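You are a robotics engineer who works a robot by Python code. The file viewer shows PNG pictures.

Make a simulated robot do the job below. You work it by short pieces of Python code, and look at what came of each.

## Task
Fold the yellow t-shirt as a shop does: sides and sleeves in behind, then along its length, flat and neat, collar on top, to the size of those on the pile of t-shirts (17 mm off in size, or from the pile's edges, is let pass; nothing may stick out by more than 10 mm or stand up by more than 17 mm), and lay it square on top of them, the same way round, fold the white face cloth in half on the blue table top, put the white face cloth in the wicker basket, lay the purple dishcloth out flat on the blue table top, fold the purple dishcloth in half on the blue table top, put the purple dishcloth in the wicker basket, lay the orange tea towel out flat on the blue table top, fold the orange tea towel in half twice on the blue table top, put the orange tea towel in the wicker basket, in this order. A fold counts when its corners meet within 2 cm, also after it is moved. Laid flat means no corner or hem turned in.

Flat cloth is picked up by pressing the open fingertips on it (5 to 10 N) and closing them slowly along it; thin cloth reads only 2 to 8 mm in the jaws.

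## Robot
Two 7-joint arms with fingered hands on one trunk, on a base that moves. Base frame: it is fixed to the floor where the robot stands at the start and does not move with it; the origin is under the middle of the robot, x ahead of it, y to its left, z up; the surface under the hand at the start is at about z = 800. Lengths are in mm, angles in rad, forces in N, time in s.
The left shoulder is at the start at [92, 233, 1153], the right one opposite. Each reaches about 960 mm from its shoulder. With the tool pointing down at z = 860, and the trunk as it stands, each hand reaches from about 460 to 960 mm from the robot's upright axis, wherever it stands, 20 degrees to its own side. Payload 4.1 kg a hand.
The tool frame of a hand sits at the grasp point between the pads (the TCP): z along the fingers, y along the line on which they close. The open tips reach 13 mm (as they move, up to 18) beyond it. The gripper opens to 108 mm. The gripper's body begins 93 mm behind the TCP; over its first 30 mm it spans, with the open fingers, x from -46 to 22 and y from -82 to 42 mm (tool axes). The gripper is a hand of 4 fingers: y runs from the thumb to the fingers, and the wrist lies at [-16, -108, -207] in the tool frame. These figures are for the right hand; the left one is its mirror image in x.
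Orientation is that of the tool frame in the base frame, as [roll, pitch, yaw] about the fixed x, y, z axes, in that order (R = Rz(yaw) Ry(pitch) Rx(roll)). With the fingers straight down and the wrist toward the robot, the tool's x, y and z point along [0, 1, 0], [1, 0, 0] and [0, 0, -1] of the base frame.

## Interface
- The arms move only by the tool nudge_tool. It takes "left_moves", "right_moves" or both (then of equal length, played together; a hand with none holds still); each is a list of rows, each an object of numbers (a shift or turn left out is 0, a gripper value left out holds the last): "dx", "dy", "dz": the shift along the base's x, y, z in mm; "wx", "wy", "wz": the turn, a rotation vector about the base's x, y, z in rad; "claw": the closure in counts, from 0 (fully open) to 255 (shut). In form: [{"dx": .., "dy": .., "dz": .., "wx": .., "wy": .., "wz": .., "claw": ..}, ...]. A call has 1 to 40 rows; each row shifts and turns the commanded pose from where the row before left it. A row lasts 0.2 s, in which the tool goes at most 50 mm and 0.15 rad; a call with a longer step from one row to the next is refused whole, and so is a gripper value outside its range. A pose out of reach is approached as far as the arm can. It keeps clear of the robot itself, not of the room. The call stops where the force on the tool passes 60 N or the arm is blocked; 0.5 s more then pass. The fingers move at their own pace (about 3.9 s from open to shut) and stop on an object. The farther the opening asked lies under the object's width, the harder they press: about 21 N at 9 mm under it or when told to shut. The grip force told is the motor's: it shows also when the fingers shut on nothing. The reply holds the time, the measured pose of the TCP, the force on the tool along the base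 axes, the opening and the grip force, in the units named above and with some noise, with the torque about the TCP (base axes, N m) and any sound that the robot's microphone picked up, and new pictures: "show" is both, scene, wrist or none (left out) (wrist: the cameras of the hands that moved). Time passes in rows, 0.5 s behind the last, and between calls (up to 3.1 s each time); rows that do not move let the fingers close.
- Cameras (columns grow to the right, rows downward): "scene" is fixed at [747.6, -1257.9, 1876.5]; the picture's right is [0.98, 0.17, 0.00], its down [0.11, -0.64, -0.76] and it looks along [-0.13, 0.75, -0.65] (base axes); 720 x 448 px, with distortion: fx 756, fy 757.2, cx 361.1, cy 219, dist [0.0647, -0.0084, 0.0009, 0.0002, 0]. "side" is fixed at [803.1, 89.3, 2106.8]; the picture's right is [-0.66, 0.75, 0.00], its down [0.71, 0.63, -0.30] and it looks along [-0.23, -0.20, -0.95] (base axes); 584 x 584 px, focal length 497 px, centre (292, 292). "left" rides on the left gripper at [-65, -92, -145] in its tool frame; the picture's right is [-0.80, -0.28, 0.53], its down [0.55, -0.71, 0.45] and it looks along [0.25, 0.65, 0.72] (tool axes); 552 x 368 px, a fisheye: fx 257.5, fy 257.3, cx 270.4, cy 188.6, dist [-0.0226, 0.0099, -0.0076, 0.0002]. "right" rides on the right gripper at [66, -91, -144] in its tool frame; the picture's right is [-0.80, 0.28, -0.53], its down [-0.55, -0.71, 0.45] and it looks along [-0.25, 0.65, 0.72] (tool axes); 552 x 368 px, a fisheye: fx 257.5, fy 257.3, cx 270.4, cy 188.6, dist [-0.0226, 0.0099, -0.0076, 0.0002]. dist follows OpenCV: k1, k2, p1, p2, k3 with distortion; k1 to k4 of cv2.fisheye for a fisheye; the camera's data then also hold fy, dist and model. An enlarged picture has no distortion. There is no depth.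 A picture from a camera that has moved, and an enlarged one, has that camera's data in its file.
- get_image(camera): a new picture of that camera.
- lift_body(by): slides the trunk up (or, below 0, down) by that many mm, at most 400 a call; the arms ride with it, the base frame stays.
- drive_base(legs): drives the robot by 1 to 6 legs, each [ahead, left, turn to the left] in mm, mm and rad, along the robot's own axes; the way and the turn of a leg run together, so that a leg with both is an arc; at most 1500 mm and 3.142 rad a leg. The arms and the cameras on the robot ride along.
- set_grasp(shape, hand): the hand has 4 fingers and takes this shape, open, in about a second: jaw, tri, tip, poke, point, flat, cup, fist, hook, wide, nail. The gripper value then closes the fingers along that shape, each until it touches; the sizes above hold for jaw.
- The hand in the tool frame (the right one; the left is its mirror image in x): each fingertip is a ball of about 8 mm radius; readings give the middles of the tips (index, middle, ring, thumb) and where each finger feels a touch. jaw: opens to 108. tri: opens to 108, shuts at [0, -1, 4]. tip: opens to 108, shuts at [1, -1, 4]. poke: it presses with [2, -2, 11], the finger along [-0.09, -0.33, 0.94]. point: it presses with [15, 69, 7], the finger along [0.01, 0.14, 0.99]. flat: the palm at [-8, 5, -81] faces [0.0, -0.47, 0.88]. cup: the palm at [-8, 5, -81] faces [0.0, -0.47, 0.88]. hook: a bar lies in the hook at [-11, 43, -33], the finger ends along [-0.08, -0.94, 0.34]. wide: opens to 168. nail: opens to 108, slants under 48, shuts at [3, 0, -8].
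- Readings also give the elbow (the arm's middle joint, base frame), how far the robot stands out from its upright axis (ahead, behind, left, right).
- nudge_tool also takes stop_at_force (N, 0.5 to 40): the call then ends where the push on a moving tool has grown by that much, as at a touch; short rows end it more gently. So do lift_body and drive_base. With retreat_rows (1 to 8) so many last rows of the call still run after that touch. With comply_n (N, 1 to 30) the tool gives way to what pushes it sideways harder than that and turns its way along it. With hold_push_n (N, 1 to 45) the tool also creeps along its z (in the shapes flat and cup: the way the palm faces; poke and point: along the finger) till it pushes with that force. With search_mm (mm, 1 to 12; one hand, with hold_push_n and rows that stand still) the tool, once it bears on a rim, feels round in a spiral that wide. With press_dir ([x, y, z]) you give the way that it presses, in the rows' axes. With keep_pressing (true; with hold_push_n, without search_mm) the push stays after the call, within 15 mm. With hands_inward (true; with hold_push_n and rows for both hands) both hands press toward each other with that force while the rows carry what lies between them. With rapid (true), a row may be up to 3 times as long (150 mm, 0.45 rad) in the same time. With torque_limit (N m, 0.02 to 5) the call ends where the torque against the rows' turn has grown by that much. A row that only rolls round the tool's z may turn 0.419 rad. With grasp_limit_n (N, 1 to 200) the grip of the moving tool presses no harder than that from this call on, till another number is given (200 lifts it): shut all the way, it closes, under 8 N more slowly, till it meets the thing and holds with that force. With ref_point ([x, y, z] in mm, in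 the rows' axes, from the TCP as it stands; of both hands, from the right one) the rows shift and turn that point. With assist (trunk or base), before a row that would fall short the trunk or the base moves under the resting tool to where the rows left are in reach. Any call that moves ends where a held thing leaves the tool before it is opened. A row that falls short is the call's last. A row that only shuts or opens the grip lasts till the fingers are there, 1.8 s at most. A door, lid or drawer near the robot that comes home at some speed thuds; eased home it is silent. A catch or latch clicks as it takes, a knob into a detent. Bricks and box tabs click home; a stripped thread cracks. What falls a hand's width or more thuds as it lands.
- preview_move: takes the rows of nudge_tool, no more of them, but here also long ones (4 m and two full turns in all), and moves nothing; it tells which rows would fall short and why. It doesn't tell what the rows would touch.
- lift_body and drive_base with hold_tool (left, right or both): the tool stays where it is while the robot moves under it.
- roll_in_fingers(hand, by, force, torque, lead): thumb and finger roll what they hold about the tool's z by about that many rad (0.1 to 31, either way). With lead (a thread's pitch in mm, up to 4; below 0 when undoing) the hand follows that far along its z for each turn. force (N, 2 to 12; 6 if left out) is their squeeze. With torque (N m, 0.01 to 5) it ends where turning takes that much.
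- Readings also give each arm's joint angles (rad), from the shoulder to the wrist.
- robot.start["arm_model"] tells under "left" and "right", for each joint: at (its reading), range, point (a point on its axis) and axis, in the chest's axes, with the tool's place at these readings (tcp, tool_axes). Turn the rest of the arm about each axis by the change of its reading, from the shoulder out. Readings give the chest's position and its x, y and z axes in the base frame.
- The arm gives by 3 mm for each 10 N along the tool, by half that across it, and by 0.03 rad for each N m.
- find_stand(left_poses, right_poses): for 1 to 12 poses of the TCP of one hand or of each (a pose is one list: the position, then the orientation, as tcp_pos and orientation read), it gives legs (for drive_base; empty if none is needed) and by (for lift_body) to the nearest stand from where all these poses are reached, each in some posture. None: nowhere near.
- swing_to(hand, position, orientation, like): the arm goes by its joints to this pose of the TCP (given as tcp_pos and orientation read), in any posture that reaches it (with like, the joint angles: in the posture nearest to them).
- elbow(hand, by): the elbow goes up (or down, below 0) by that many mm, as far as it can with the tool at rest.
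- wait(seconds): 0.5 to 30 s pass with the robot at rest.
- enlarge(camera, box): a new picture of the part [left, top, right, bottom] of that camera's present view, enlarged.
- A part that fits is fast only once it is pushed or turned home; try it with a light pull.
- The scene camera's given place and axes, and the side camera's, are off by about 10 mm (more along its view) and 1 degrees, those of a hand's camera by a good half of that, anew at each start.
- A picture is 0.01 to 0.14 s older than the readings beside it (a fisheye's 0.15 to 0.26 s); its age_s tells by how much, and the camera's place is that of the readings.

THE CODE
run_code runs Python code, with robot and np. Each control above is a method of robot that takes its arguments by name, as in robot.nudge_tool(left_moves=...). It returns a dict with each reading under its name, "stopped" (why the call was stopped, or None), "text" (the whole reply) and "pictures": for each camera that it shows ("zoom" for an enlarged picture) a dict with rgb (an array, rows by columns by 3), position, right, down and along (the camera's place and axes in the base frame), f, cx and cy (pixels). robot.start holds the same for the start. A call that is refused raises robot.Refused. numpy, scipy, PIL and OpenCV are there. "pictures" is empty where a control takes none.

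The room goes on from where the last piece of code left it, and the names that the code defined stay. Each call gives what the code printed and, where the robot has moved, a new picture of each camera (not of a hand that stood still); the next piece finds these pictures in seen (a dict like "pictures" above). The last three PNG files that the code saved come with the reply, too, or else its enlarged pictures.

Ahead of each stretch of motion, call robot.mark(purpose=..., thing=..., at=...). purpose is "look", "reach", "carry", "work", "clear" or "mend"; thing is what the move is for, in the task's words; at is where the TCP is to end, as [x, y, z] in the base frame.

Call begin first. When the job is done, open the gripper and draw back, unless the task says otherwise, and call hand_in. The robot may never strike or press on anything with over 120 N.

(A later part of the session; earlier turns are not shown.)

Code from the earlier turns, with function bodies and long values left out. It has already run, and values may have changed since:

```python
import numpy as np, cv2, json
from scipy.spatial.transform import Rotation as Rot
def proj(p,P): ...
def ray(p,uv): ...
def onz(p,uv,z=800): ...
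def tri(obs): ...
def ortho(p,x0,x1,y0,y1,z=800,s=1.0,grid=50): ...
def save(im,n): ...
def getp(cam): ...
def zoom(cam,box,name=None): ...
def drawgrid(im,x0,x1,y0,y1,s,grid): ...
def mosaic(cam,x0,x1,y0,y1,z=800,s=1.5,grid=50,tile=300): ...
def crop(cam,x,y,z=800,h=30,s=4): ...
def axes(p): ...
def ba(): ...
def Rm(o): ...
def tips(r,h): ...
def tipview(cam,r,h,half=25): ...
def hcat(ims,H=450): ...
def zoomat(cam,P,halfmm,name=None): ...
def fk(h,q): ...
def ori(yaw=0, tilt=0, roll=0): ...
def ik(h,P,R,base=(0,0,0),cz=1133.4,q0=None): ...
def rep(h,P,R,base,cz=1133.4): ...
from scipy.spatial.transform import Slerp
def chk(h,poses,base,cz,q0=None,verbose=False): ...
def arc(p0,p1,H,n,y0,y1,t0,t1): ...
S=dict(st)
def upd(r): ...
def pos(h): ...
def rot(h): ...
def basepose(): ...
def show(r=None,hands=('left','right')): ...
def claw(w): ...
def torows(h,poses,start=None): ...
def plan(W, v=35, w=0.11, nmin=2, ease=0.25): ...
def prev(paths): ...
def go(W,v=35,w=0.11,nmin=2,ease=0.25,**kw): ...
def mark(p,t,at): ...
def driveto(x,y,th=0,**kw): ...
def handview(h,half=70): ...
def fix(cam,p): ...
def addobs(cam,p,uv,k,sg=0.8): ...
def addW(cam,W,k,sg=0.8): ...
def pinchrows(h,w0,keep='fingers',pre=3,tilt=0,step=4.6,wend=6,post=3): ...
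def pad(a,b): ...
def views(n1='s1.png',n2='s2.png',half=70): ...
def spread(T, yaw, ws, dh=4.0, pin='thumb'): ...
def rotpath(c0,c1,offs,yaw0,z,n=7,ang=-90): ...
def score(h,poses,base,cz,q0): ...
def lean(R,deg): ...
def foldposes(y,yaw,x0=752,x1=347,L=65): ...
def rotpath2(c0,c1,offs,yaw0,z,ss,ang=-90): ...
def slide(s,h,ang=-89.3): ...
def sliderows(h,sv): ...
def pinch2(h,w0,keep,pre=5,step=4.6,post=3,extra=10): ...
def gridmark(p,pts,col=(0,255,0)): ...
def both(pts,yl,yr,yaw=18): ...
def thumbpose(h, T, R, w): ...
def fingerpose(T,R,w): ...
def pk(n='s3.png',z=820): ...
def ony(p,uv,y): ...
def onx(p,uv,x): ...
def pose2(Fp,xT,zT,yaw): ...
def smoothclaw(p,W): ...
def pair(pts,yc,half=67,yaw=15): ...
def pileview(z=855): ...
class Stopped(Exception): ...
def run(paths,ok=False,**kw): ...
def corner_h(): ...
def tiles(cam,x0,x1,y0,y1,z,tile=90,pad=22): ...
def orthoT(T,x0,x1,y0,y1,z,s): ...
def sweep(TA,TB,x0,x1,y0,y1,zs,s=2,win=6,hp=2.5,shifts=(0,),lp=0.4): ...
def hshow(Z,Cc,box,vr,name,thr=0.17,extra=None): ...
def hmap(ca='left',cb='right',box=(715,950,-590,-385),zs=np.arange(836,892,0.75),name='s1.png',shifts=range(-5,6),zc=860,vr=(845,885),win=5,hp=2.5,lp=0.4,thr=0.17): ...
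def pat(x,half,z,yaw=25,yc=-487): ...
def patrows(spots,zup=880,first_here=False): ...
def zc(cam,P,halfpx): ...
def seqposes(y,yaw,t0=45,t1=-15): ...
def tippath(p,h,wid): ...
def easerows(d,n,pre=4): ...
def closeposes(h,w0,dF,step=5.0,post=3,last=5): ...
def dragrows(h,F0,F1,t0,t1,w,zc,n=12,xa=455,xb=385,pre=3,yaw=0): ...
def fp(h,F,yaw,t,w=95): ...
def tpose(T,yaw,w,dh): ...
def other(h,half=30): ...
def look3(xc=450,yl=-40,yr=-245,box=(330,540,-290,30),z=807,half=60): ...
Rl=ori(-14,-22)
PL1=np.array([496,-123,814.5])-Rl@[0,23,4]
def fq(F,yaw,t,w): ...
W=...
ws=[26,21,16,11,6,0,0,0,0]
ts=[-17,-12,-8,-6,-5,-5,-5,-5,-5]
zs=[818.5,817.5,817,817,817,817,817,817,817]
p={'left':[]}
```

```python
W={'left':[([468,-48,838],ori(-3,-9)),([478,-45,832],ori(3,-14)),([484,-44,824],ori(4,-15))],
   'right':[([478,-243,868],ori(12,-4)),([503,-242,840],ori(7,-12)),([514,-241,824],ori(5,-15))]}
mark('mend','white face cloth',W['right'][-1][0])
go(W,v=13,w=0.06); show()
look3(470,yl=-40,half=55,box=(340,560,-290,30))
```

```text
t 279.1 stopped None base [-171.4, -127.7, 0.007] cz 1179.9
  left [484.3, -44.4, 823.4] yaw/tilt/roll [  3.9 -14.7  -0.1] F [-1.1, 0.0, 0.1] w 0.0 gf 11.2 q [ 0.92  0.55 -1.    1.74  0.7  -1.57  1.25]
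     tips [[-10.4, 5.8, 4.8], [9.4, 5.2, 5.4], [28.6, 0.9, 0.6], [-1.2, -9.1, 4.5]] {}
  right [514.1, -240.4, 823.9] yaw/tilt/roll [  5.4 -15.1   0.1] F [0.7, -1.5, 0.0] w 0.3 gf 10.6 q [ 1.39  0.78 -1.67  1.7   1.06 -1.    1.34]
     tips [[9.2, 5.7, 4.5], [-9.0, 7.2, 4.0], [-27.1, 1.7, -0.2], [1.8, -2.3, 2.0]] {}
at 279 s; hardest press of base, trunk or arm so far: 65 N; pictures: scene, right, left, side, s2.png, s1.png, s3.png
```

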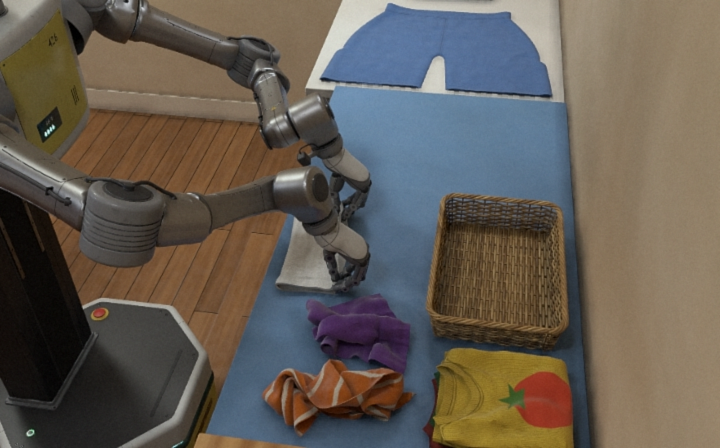

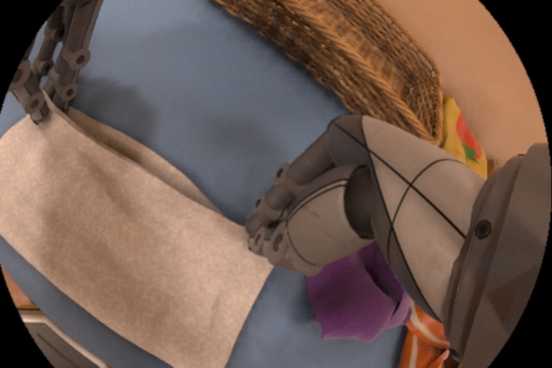

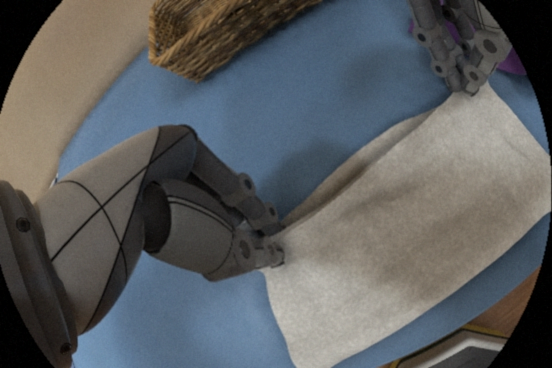

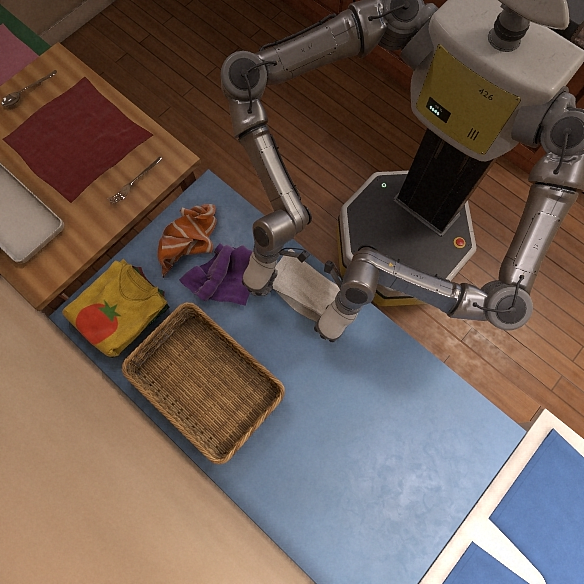

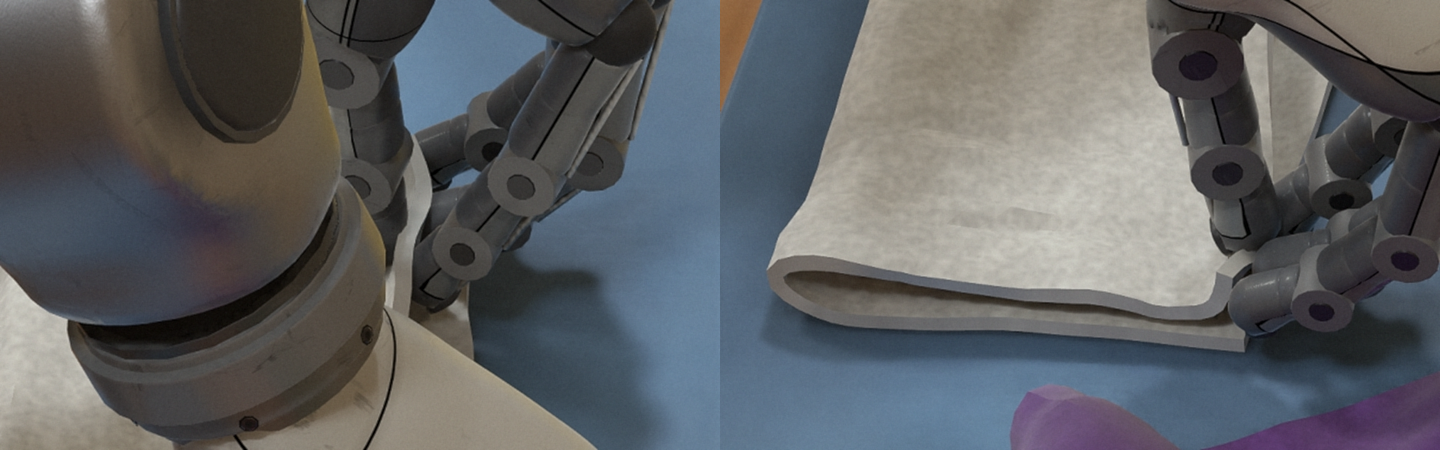

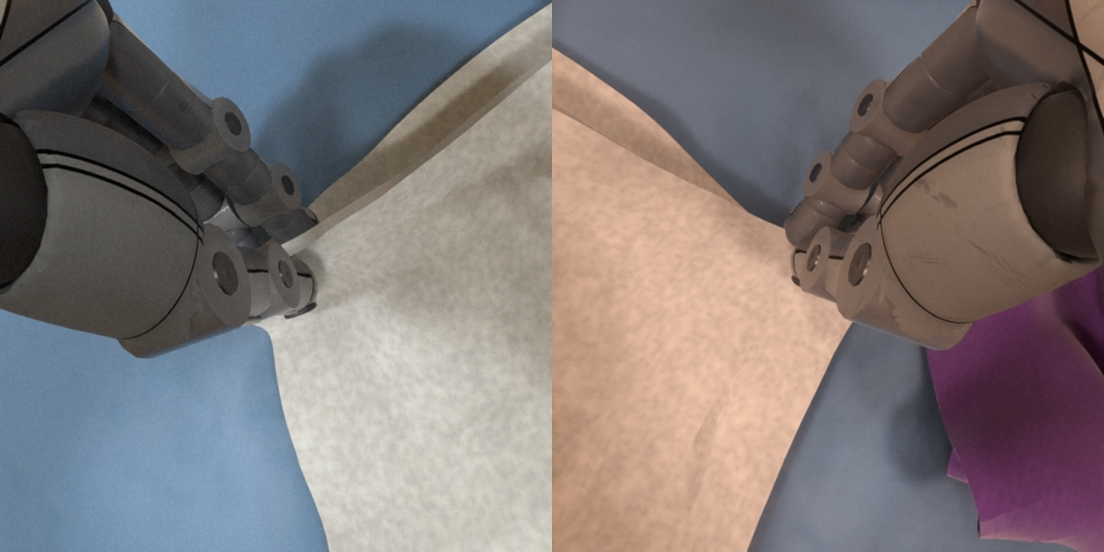

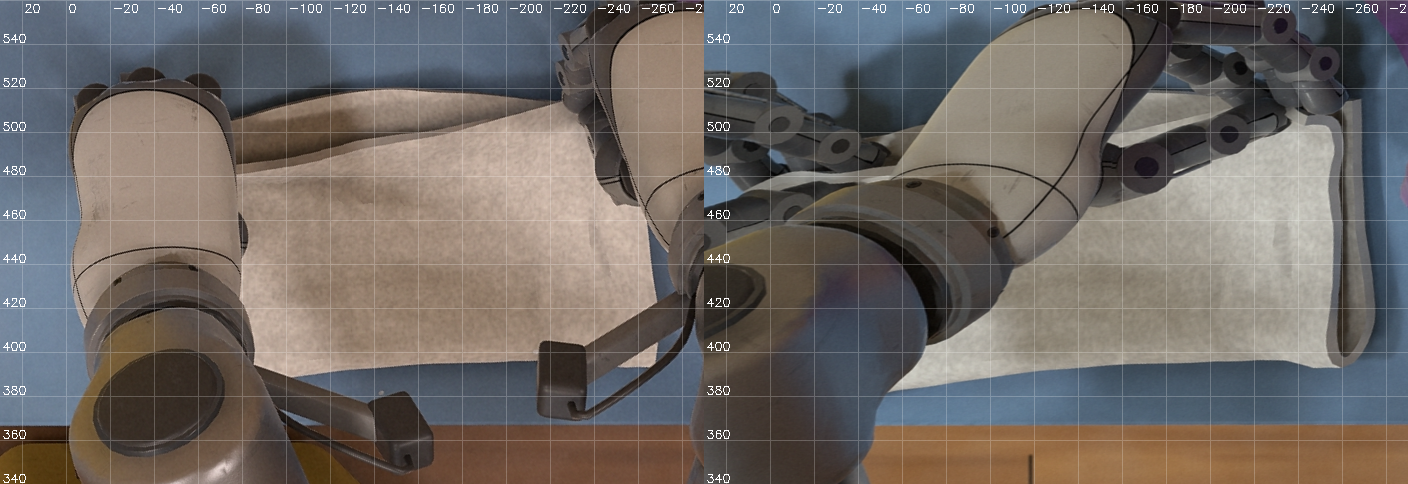

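```python
p={}
for h,yaw in (('left',4),('right',5)):
    T=tips(S,h)[3].copy(); out=[]
    ws=[8,14,20,26,32,38]; ts=[-14,-12,-10,-8,-6,-5]; dz=[1,2,3,5,8,14]
    for w,t,d in zip(ws,ts,dz):
        out.append(thumbpose(h,T+[0,0,d],ori(yaw,t),w))
    p[h]=out
    P,R,_=out[-1]
    tg=fp(h,[{'left':412,'right':424}[h],{'left':-40,'right':-240}[h],846],0,0,95)
    for a,z in ((0.05,22),(0.2,30),(0.42,32),(0.64,28),(0.82,20),(0.94,12),(1,10)):
        Q=P+(tg[0]-P)*a; Q[2]=P[2]+z*0.9 if a<0.9 else tg[0][2]+(3 if a<1 else 0)
        p[h].append((Q,Slerp([0,1],Rot.from_matrix([R,tg[1]]))(a).as_matrix(),claw(95)))
print(tippath(p,'right',0))
mark('clear','white face cloth',p['left'][-1][0])
run(p); show()
look3(460,yl=-30,half=55,box=(340,560,-290,30))
```

```text
[[534. 817. 511. 825.]
 [540. 817. 511. 826.]
 [546. 818. 511. 827.]
 [552. 821. 511. 829.]
 [559. 825. 511. 832.]
 [565. 831. 511. 838.]
 [584. 848. 475. 860.]
 [559. 856. 449. 866.]
 [522. 859. 412. 867.]
 [485. 857. 374. 862.]
 [454. 850. 344. 854.]
 [434. 849. 323. 851.]
 [424. 846. 313. 848.]]
t 282.2 stopped None base [-171.4, -127.8, 0.007] cz 1179.4
  left [356.3, -39.8, 850.7] yaw/tilt/roll [ 0.2 -0.2 -0.1] F [-0.7, 1.3, 0.7] w 97.2 gf 0.1 q [ 0.74  0.67 -1.13  2.29  0.32 -1.75  1.46]
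     tips [[-9.1, 54.5, 3.9], [9.2, 54.5, 4.5], [27.8, 56.2, 0.6], [6.9, -54.4, 2.6]] {}
  right [368.4, -239.5, 850.5] yaw/tilt/roll [-0.4  0.1  0.1] F [0.2, -1.3, -0.7] w 98.3 gf 0.1 q [ 1.26  0.93 -1.73  2.33  0.45 -1.39  1.93]
     tips [[9.6, 55.3, 5.3], [-8.8, 54.6, 5.6], [-27.4, 55.4, -0.2], [-7.1, -55.9, 2.9]] {}
at 282 s; hardest press of base, trunk or arm so far: 65 N; pictures: scene, right, left, side, s2.png, s1.png, s3.png
```

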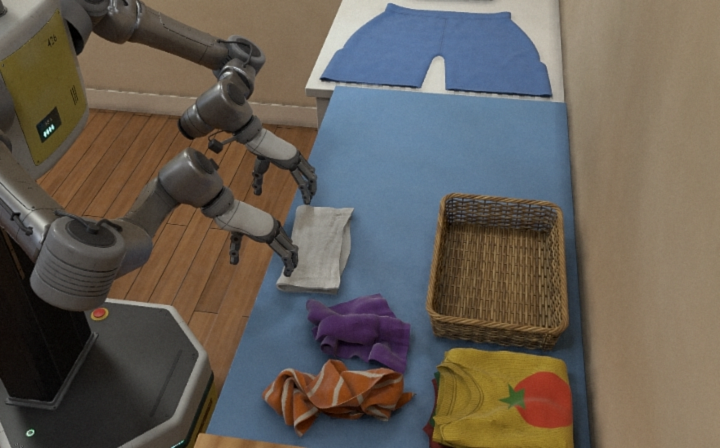

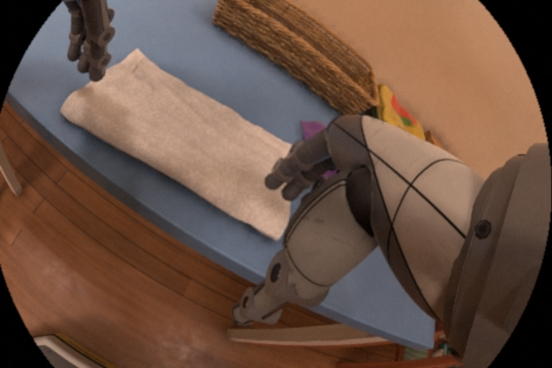

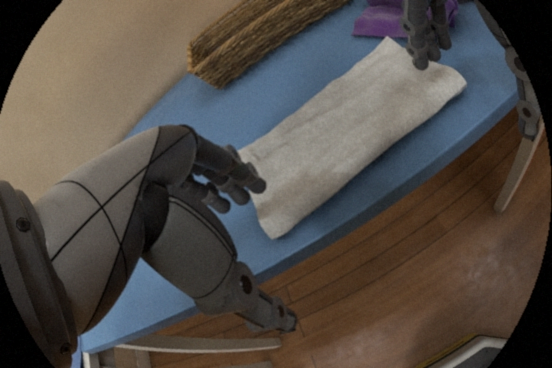

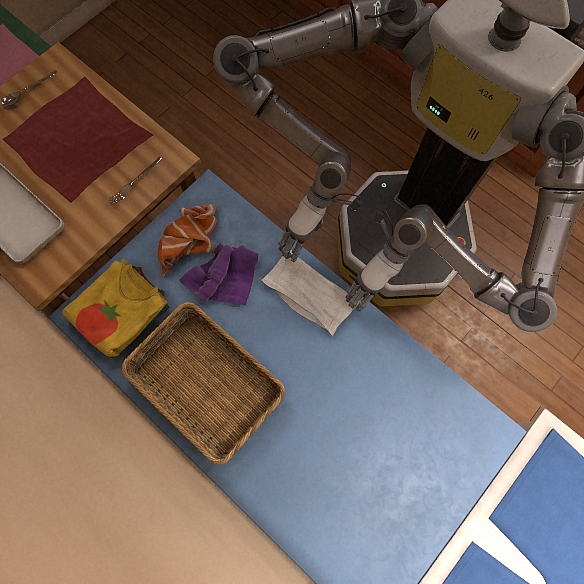

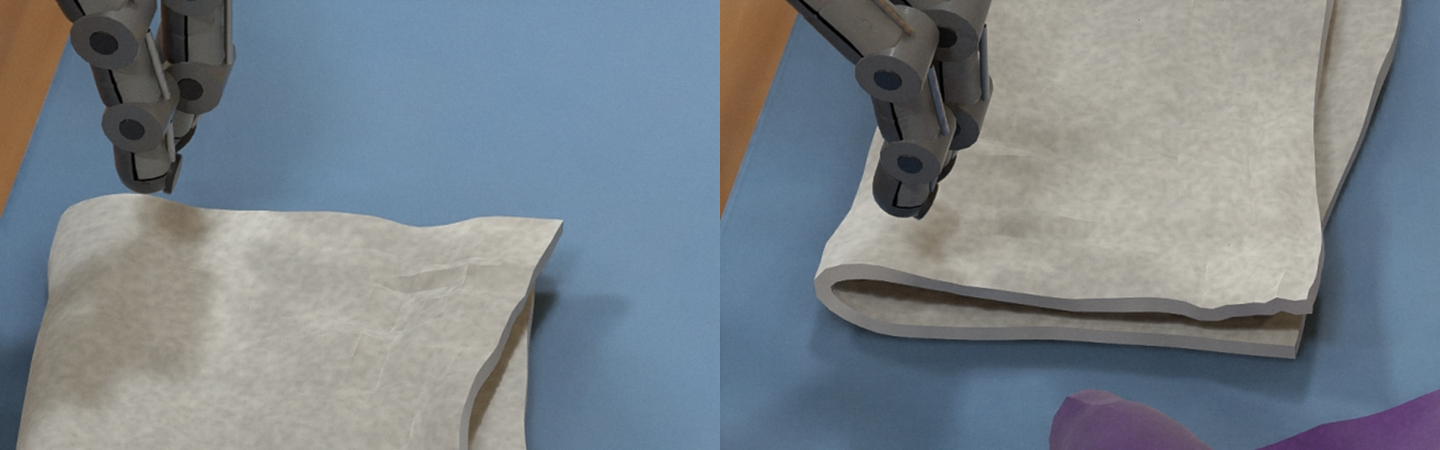

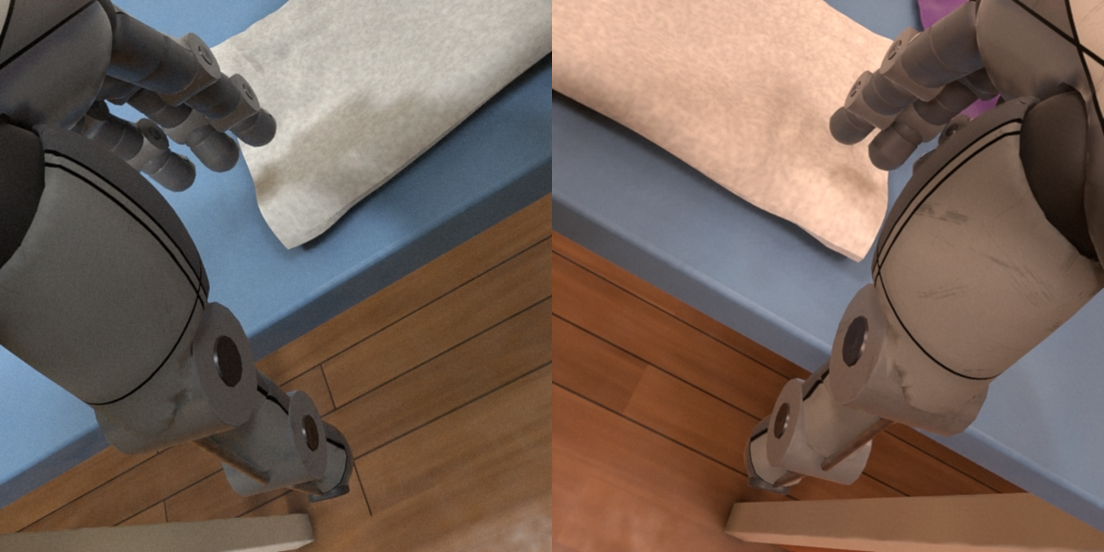

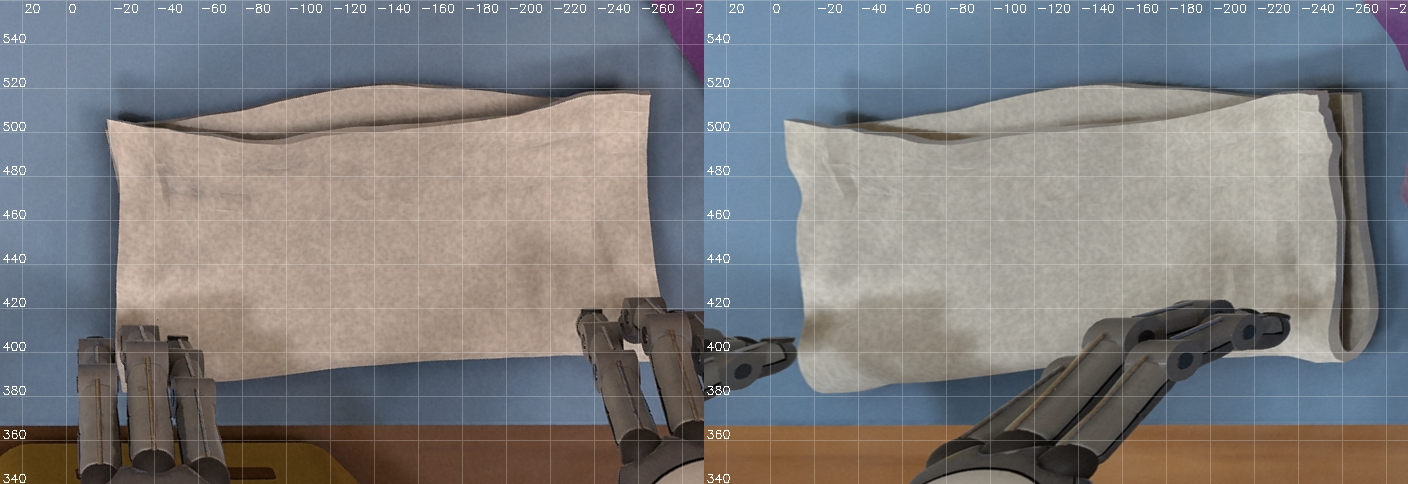

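```python
F0={'left':[412,-46],'right':[426,-243]}
W={h:[fp(h,[F0[h][0],F0[h][1],842],0,24),fp(h,[F0[h][0],F0[h][1],828],0,38),fp(h,[F0[h][0],F0[h][1],815],0,38)] for h in F0}
p=plan(W,v=12,w=0.12); print(tippath({'right':[(a,b,None) for a,b,_ in p['right']]},'right',95))
mark('reach','white face cloth',W['left'][-1][0])
run(p); show()
L=easerows([-44,0,0],8,4); Rr=easerows([-57,0,0],8,4)
mark('work','white face cloth',pos('left')+[-44,0,0])
upd(robot.nudge_tool(left_moves=L,right_moves=Rr,hold_push_n=5.5,press_dir=[0,0,-1])); show()
print(np.round(tips(S,'left')),np.round(tips(S,'right')))
look3(400,yl=-30,half=60,box=(300,520,-290,30))
```

```text
[[424. 847. 313. 845.]
 [425. 847. 314. 838.]
 [426. 847. 316. 826.]
 [426. 845. 320. 813.]
 [426. 842. 323. 800.]
 [426. 839. 329. 785.]
 [426. 834. 335. 770.]
 [426. 825. 337. 758.]
 [426. 818. 337. 751.]
 [426. 815. 337. 748.]]
t 284.7 stopped None base [-171.4, -127.7, 0.007] cz 1179.1
  left [365.2, -46.1, 784.1] yaw/tilt/roll [ 0.1 38.2  0. ] F [0.8, 2.3, 1.7] w 97.6 gf 0.0 q [ 0.56  0.64 -1.5   1.98 -0.73 -1.5   1.76]
     tips [[-8.0, 55.7, 4.1], [10.4, 55.4, 3.6], [27.8, 56.2, 0.6], [6.9, -54.4, 2.6]] {}
  right [379.3, -243.5, 784.3] yaw/tilt/roll [-0.  38.2 -0.1] F [0.1, -0.1, 0.1] w 98.3 gf 0.0 q [ 0.96  0.75 -1.97  2.03 -0.53 -1.66  2.18]
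     tips [[9.6, 55.3, 5.3], [-9.8, 55.7, 4.9], [-27.4, 55.4, -0.2], [-7.1, -55.9, 2.9]] {}
t 287.6 stopped None base [-171.4, -127.8, 0.007] cz 1179.1
  left [322.2, -45.8, 781.7] yaw/tilt/roll [ 0.  38.6  0. ] F [2.3, 1.7, 6.9] w 97.2 gf 0.1 q [ 0.49  0.64 -1.53  2.04 -0.82 -1.55  1.74]
     tips [[-8.8, 55.1, 4.1], [10.4, 55.4, 3.6], [27.8, 56.2, 0.6], [6.9, -54.4, 2.6]] {}
  right [323.6, -243.0, 781.7] yaw/tilt/roll [ 0.  38.6 -0.1] F [3.0, -0.2, 5.4] w 92.1 gf 0.1 q [ 0.87  0.73 -1.99  2.1  -0.64 -1.78  2.13]
     tips [[8.6, 55.3, 3.8], [-9.4, 55.3, 4.2], [-26.9, 56.3, 0.0], [-5.9, -54.7, 2.7]] {}
[[368. -55. 813.]
 [368. -35. 813.]
 [366. -18. 816.]
 [281. -39. 746.]] [[ 369. -234.  813.]
 [ 369. -252.  813.]
 [ 368. -270.  817.]
 [ 283. -249.  745.]]
at 288 s; hardest press of base, trunk or arm so far: 65 N; pictures: scene, right, left, side, s2.png, s1.png, s3.png
```

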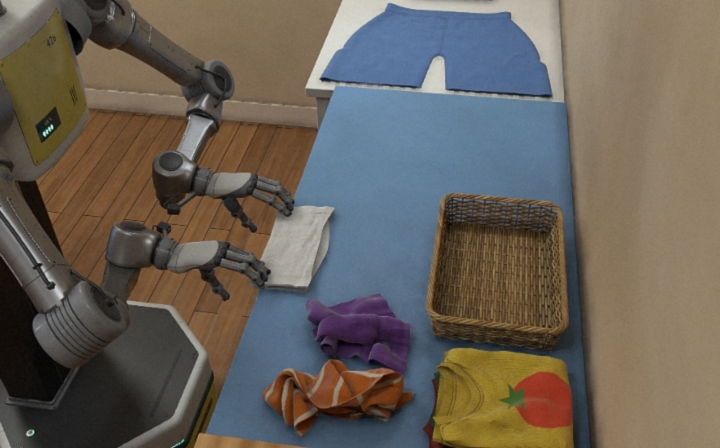

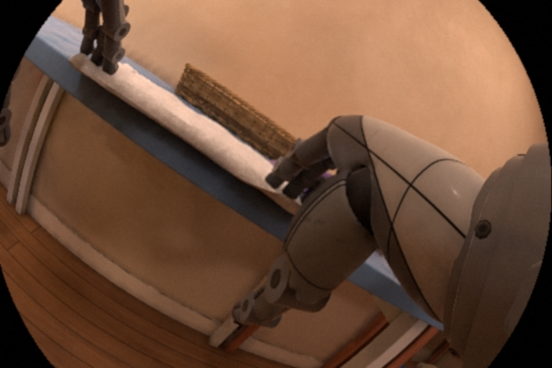

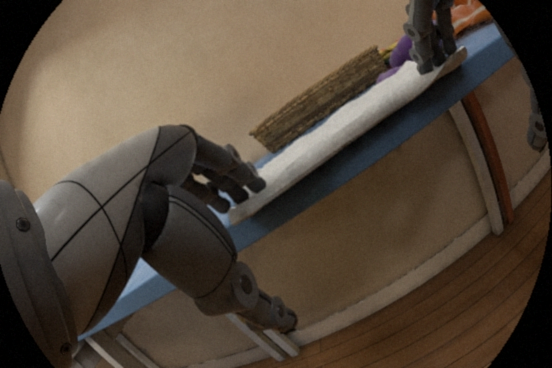

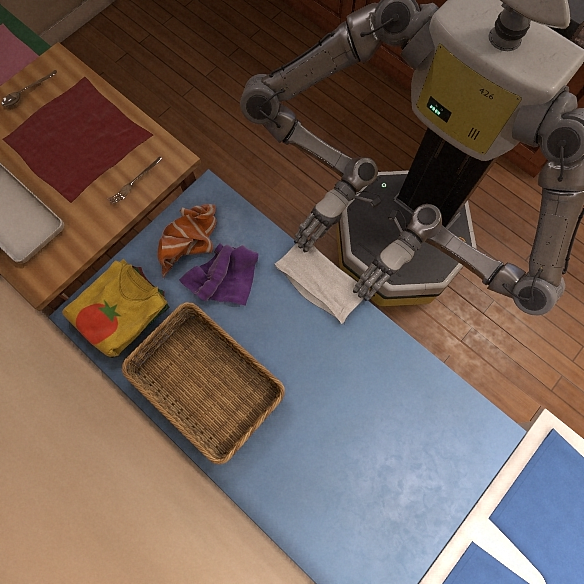

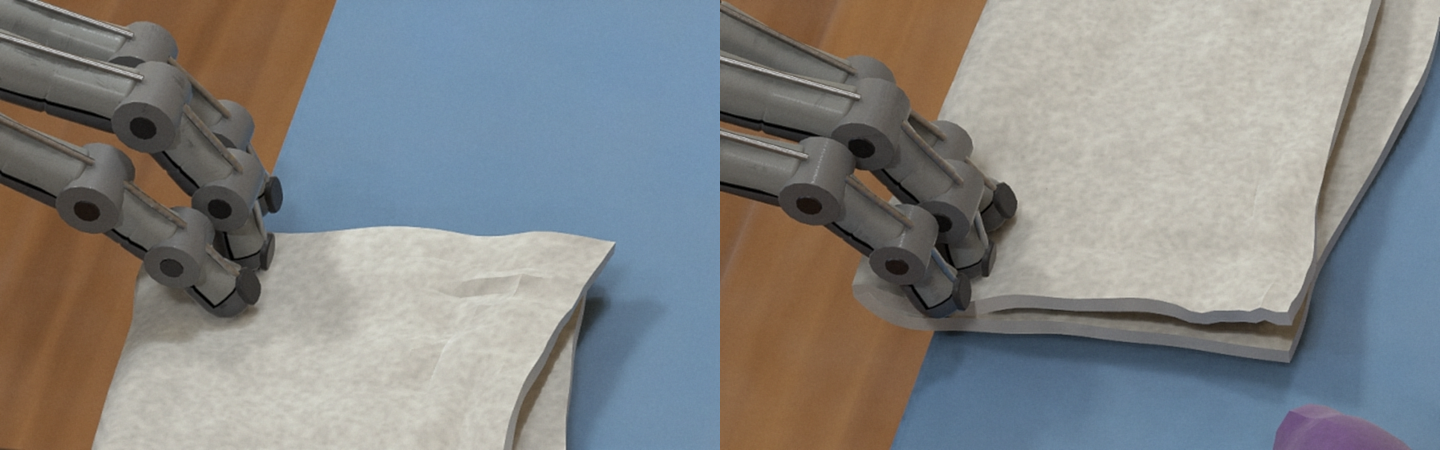

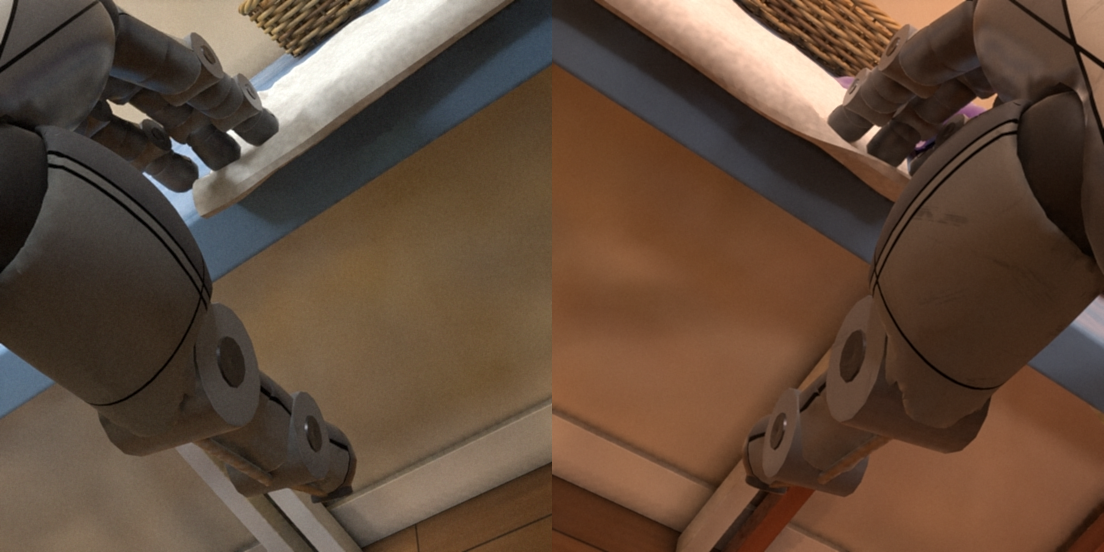

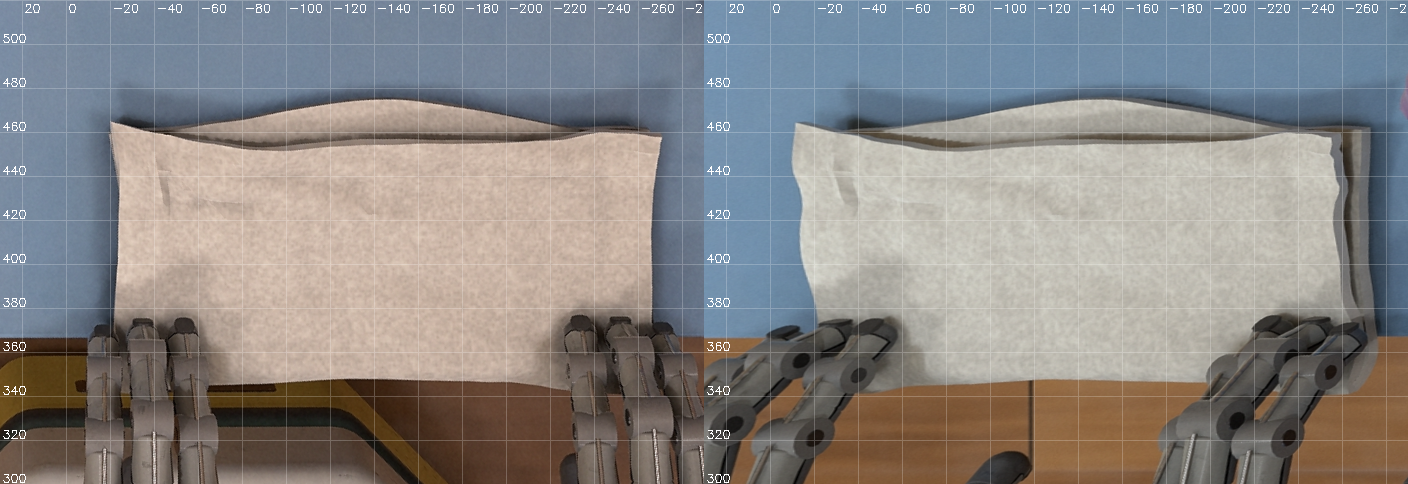

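```python
p={'left':closeposes('left',95,[-5,0,2]),'right':closeposes('right',95,[-6,0,2])}
mark('reach','white face cloth',p['left'][-1][0])
run(p); show()
print(np.round(tips(S,'left')),np.round(tips(S,'right')))
look3(400,yl=-30,half=60,box=(300,520,-290,30))
for bx in (-20,20,50):
    print(bx,[score('left',[(np.array([x,-78,z]),ori(0,t))],(bx,-178,0),1179,np.array(S['left_joint angles'])) for x,z,t in ((850,940,5),(830,890,5),(785,830,8))])
```

```text
t 292.4 stopped None base [-171.4, -127.8, 0.007] cz 1179.3
  left [354.2, -46.4, 814.3] yaw/tilt/roll [ 0.  38.3  0. ] F [2.6, 1.6, 6.2] w 0.0 gf 11.0 q [ 0.55  0.65 -1.47  2.08 -0.73 -1.54  1.68]
     tips [[-9.5, 9.2, 6.4], [10.4, 9.4, 5.6], [27.0, 1.8, 0.1], [-1.2, -9.5, 4.4]] {}
  right [353.5, -243.1, 813.6] yaw/tilt/roll [-0.  38.3 -0.1] F [-0.7, -0.4, 4.9] w 0.0 gf 10.9 q [ 0.94  0.78 -1.94  2.15 -0.56 -1.74  2.09]
     tips [[8.7, 5.7, 6.1], [-8.9, 7.5, 6.0], [-26.8, 0.7, 1.1], [-0.1, -12.1, 3.7]] {}
[[365. -56. 815.]
 [365. -36. 816.]
 [356. -19. 815.]
 [349. -48. 805.]] [[ 362. -234.  812.]
 [ 363. -252.  814.]
 [ 355. -270.  813.]
 [ 346. -243.  803.]]
-20 [(np.float64(0.82), 0), (np.float64(0.88), 0), (np.float64(0.92), 0)]
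20 [(np.float64(0.82), 0), (np.float64(0.86), 0), (np.float64(0.85), 0)]
50 [(np.float64(0.75), 0), (np.float64(0.82), 0), (np.float64(0.79), 0)]
at 292 s; hardest press of base, trunk or arm so far: 65 N; pictures: scene, right, left, side, s2.png, s1.png, s3.png
```

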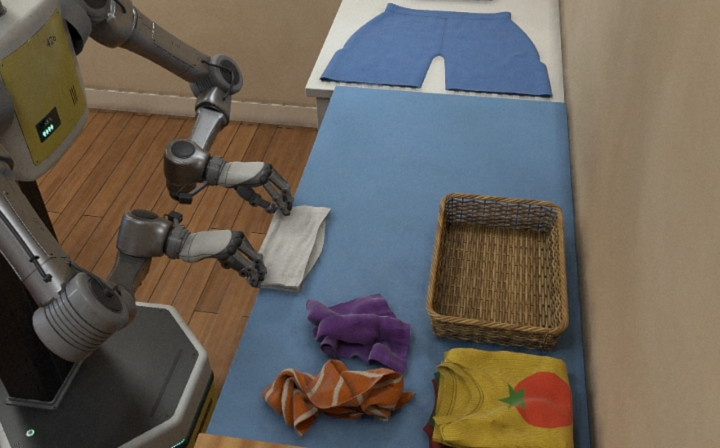

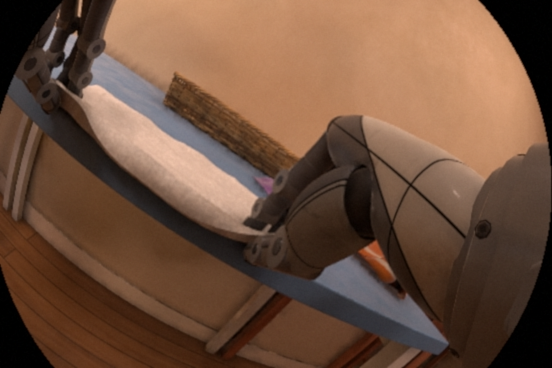

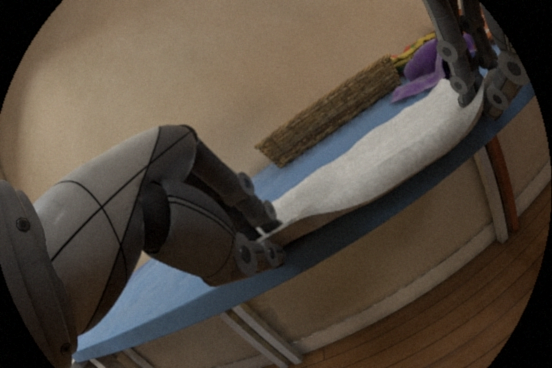

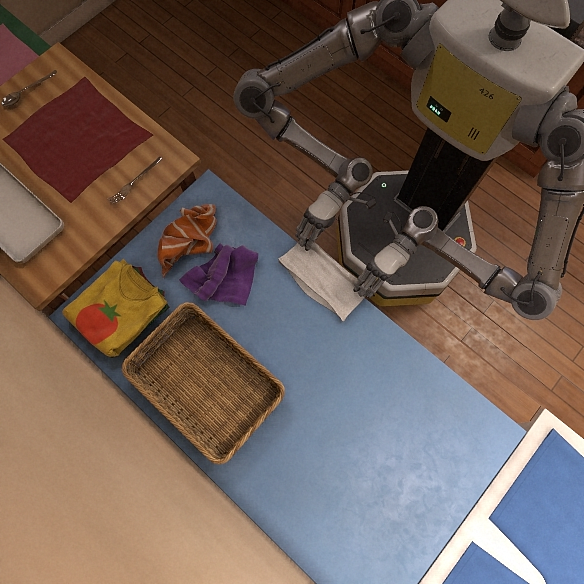

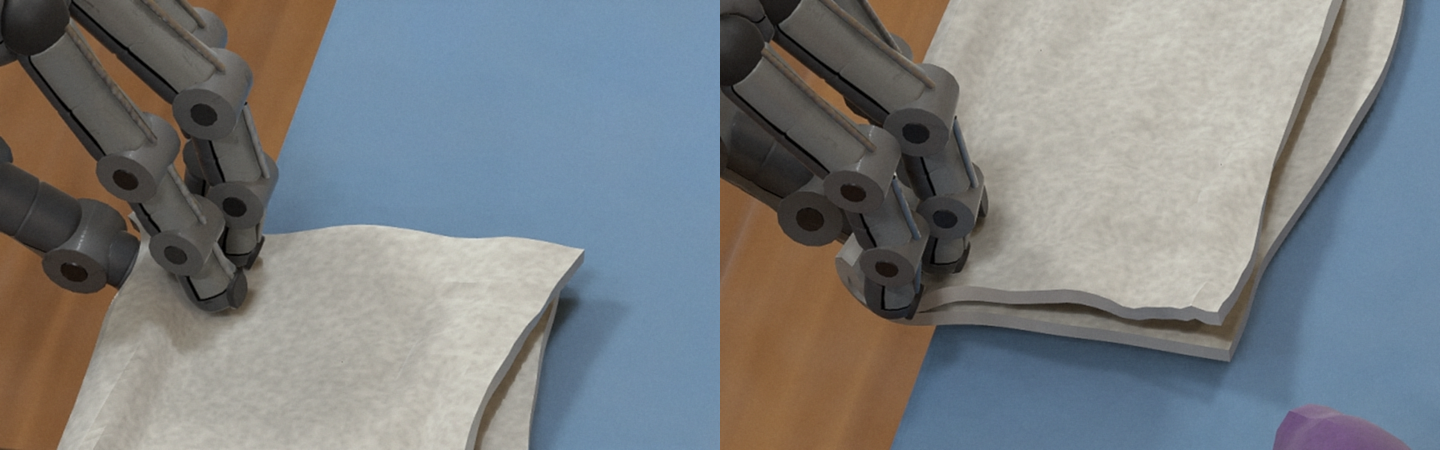

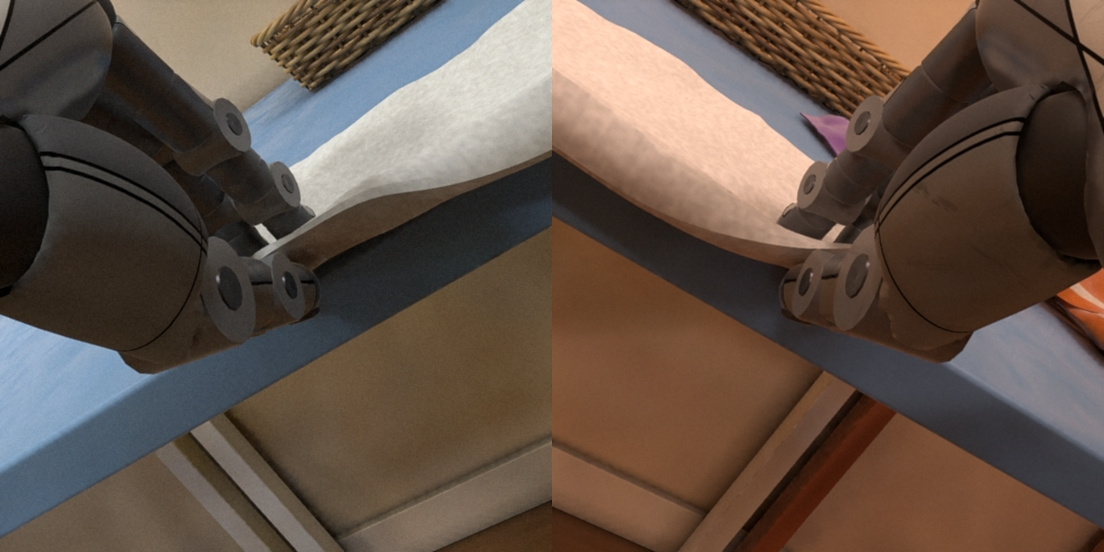

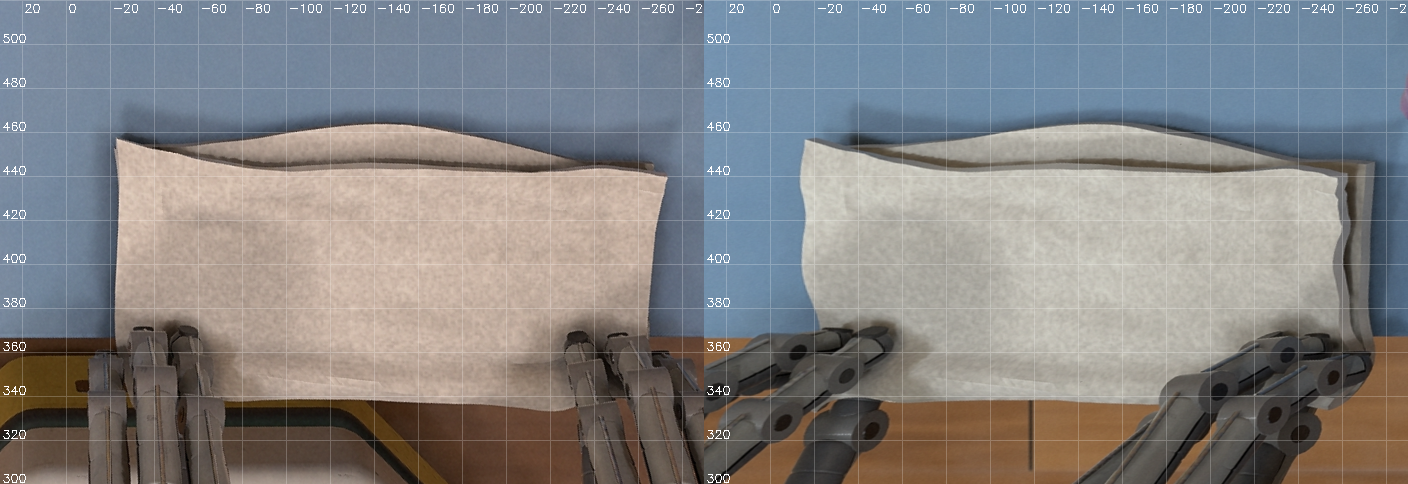

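```python
yl,yr=pos('left')[1],pos('right')[1]
pts=[(362,845,37),(395,905,33),(480,975,28),(600,1012,25)]
mark('carry','white face cloth',[795,-80,828])
go({'left':[([x,yl,z],ori(0,t)) for x,z,t in pts],'right':[([x,yr,z],ori(0,t)) for x,z,t in pts]},v=30,w=0.08)
driveto(-30,-163,0); show()
Z,Cc=hmap('side','scene',box=(780,900,-200,-60),zs=np.arange(798,818,0.5),name='s3.png',zc=807,vr=(798,818),win=9,hp=6,lp=0.6,shifts=range(-2,3))
print(np.median(Z))
save(hcat([zoomat('scene',pos('right')-[0,-90,60],170)['rgb'],zoomat('left',pos('right')-[0,-60,50],120)['rgb']]),'s2.png')
save(mosaic('side',660,980,-400,30,z=807,s=2,grid=20),'s1.png')
```

```text
t 298.0 stopped None base [-31.9, -161.9, 0.0] cz 1181.1
  left [740.6, -87.8, 1009.6] yaw/tilt/roll [-0.7 25.   0.3] F [0.9, 1.5, 0.8] w 0.0 gf 10.5 q [ 1.06  0.63 -1.02  1.79  0.21 -1.36  1.29]
     tips [[-9.2, 7.3, 5.1], [9.9, 8.4, 6.3], [27.0, 1.8, 0.1], [-0.6, -10.0, 3.9]] {}
  right [739.9, -285.2, 1009.4] yaw/tilt/roll [-0.4 24.8 -0.1] F [1.1, -0.5, -2.3] w 0.0 gf 11.1 q [ 1.41  0.9  -1.56  1.86  0.35 -1.15  1.72]
     tips [[8.4, 6.3, 5.3], [-9.0, 6.0, 5.1], [-26.8, 0.7, 1.1], [-0.1, -12.1, 3.7]] {}
shift scores [0.217 0.432 0.697 0.848 0.779]
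804.0
at 298 s; hardest press of base, trunk or arm so far: 65 N; pictures: scene, right, left, side, s3.png, s2.png, s1.png
```

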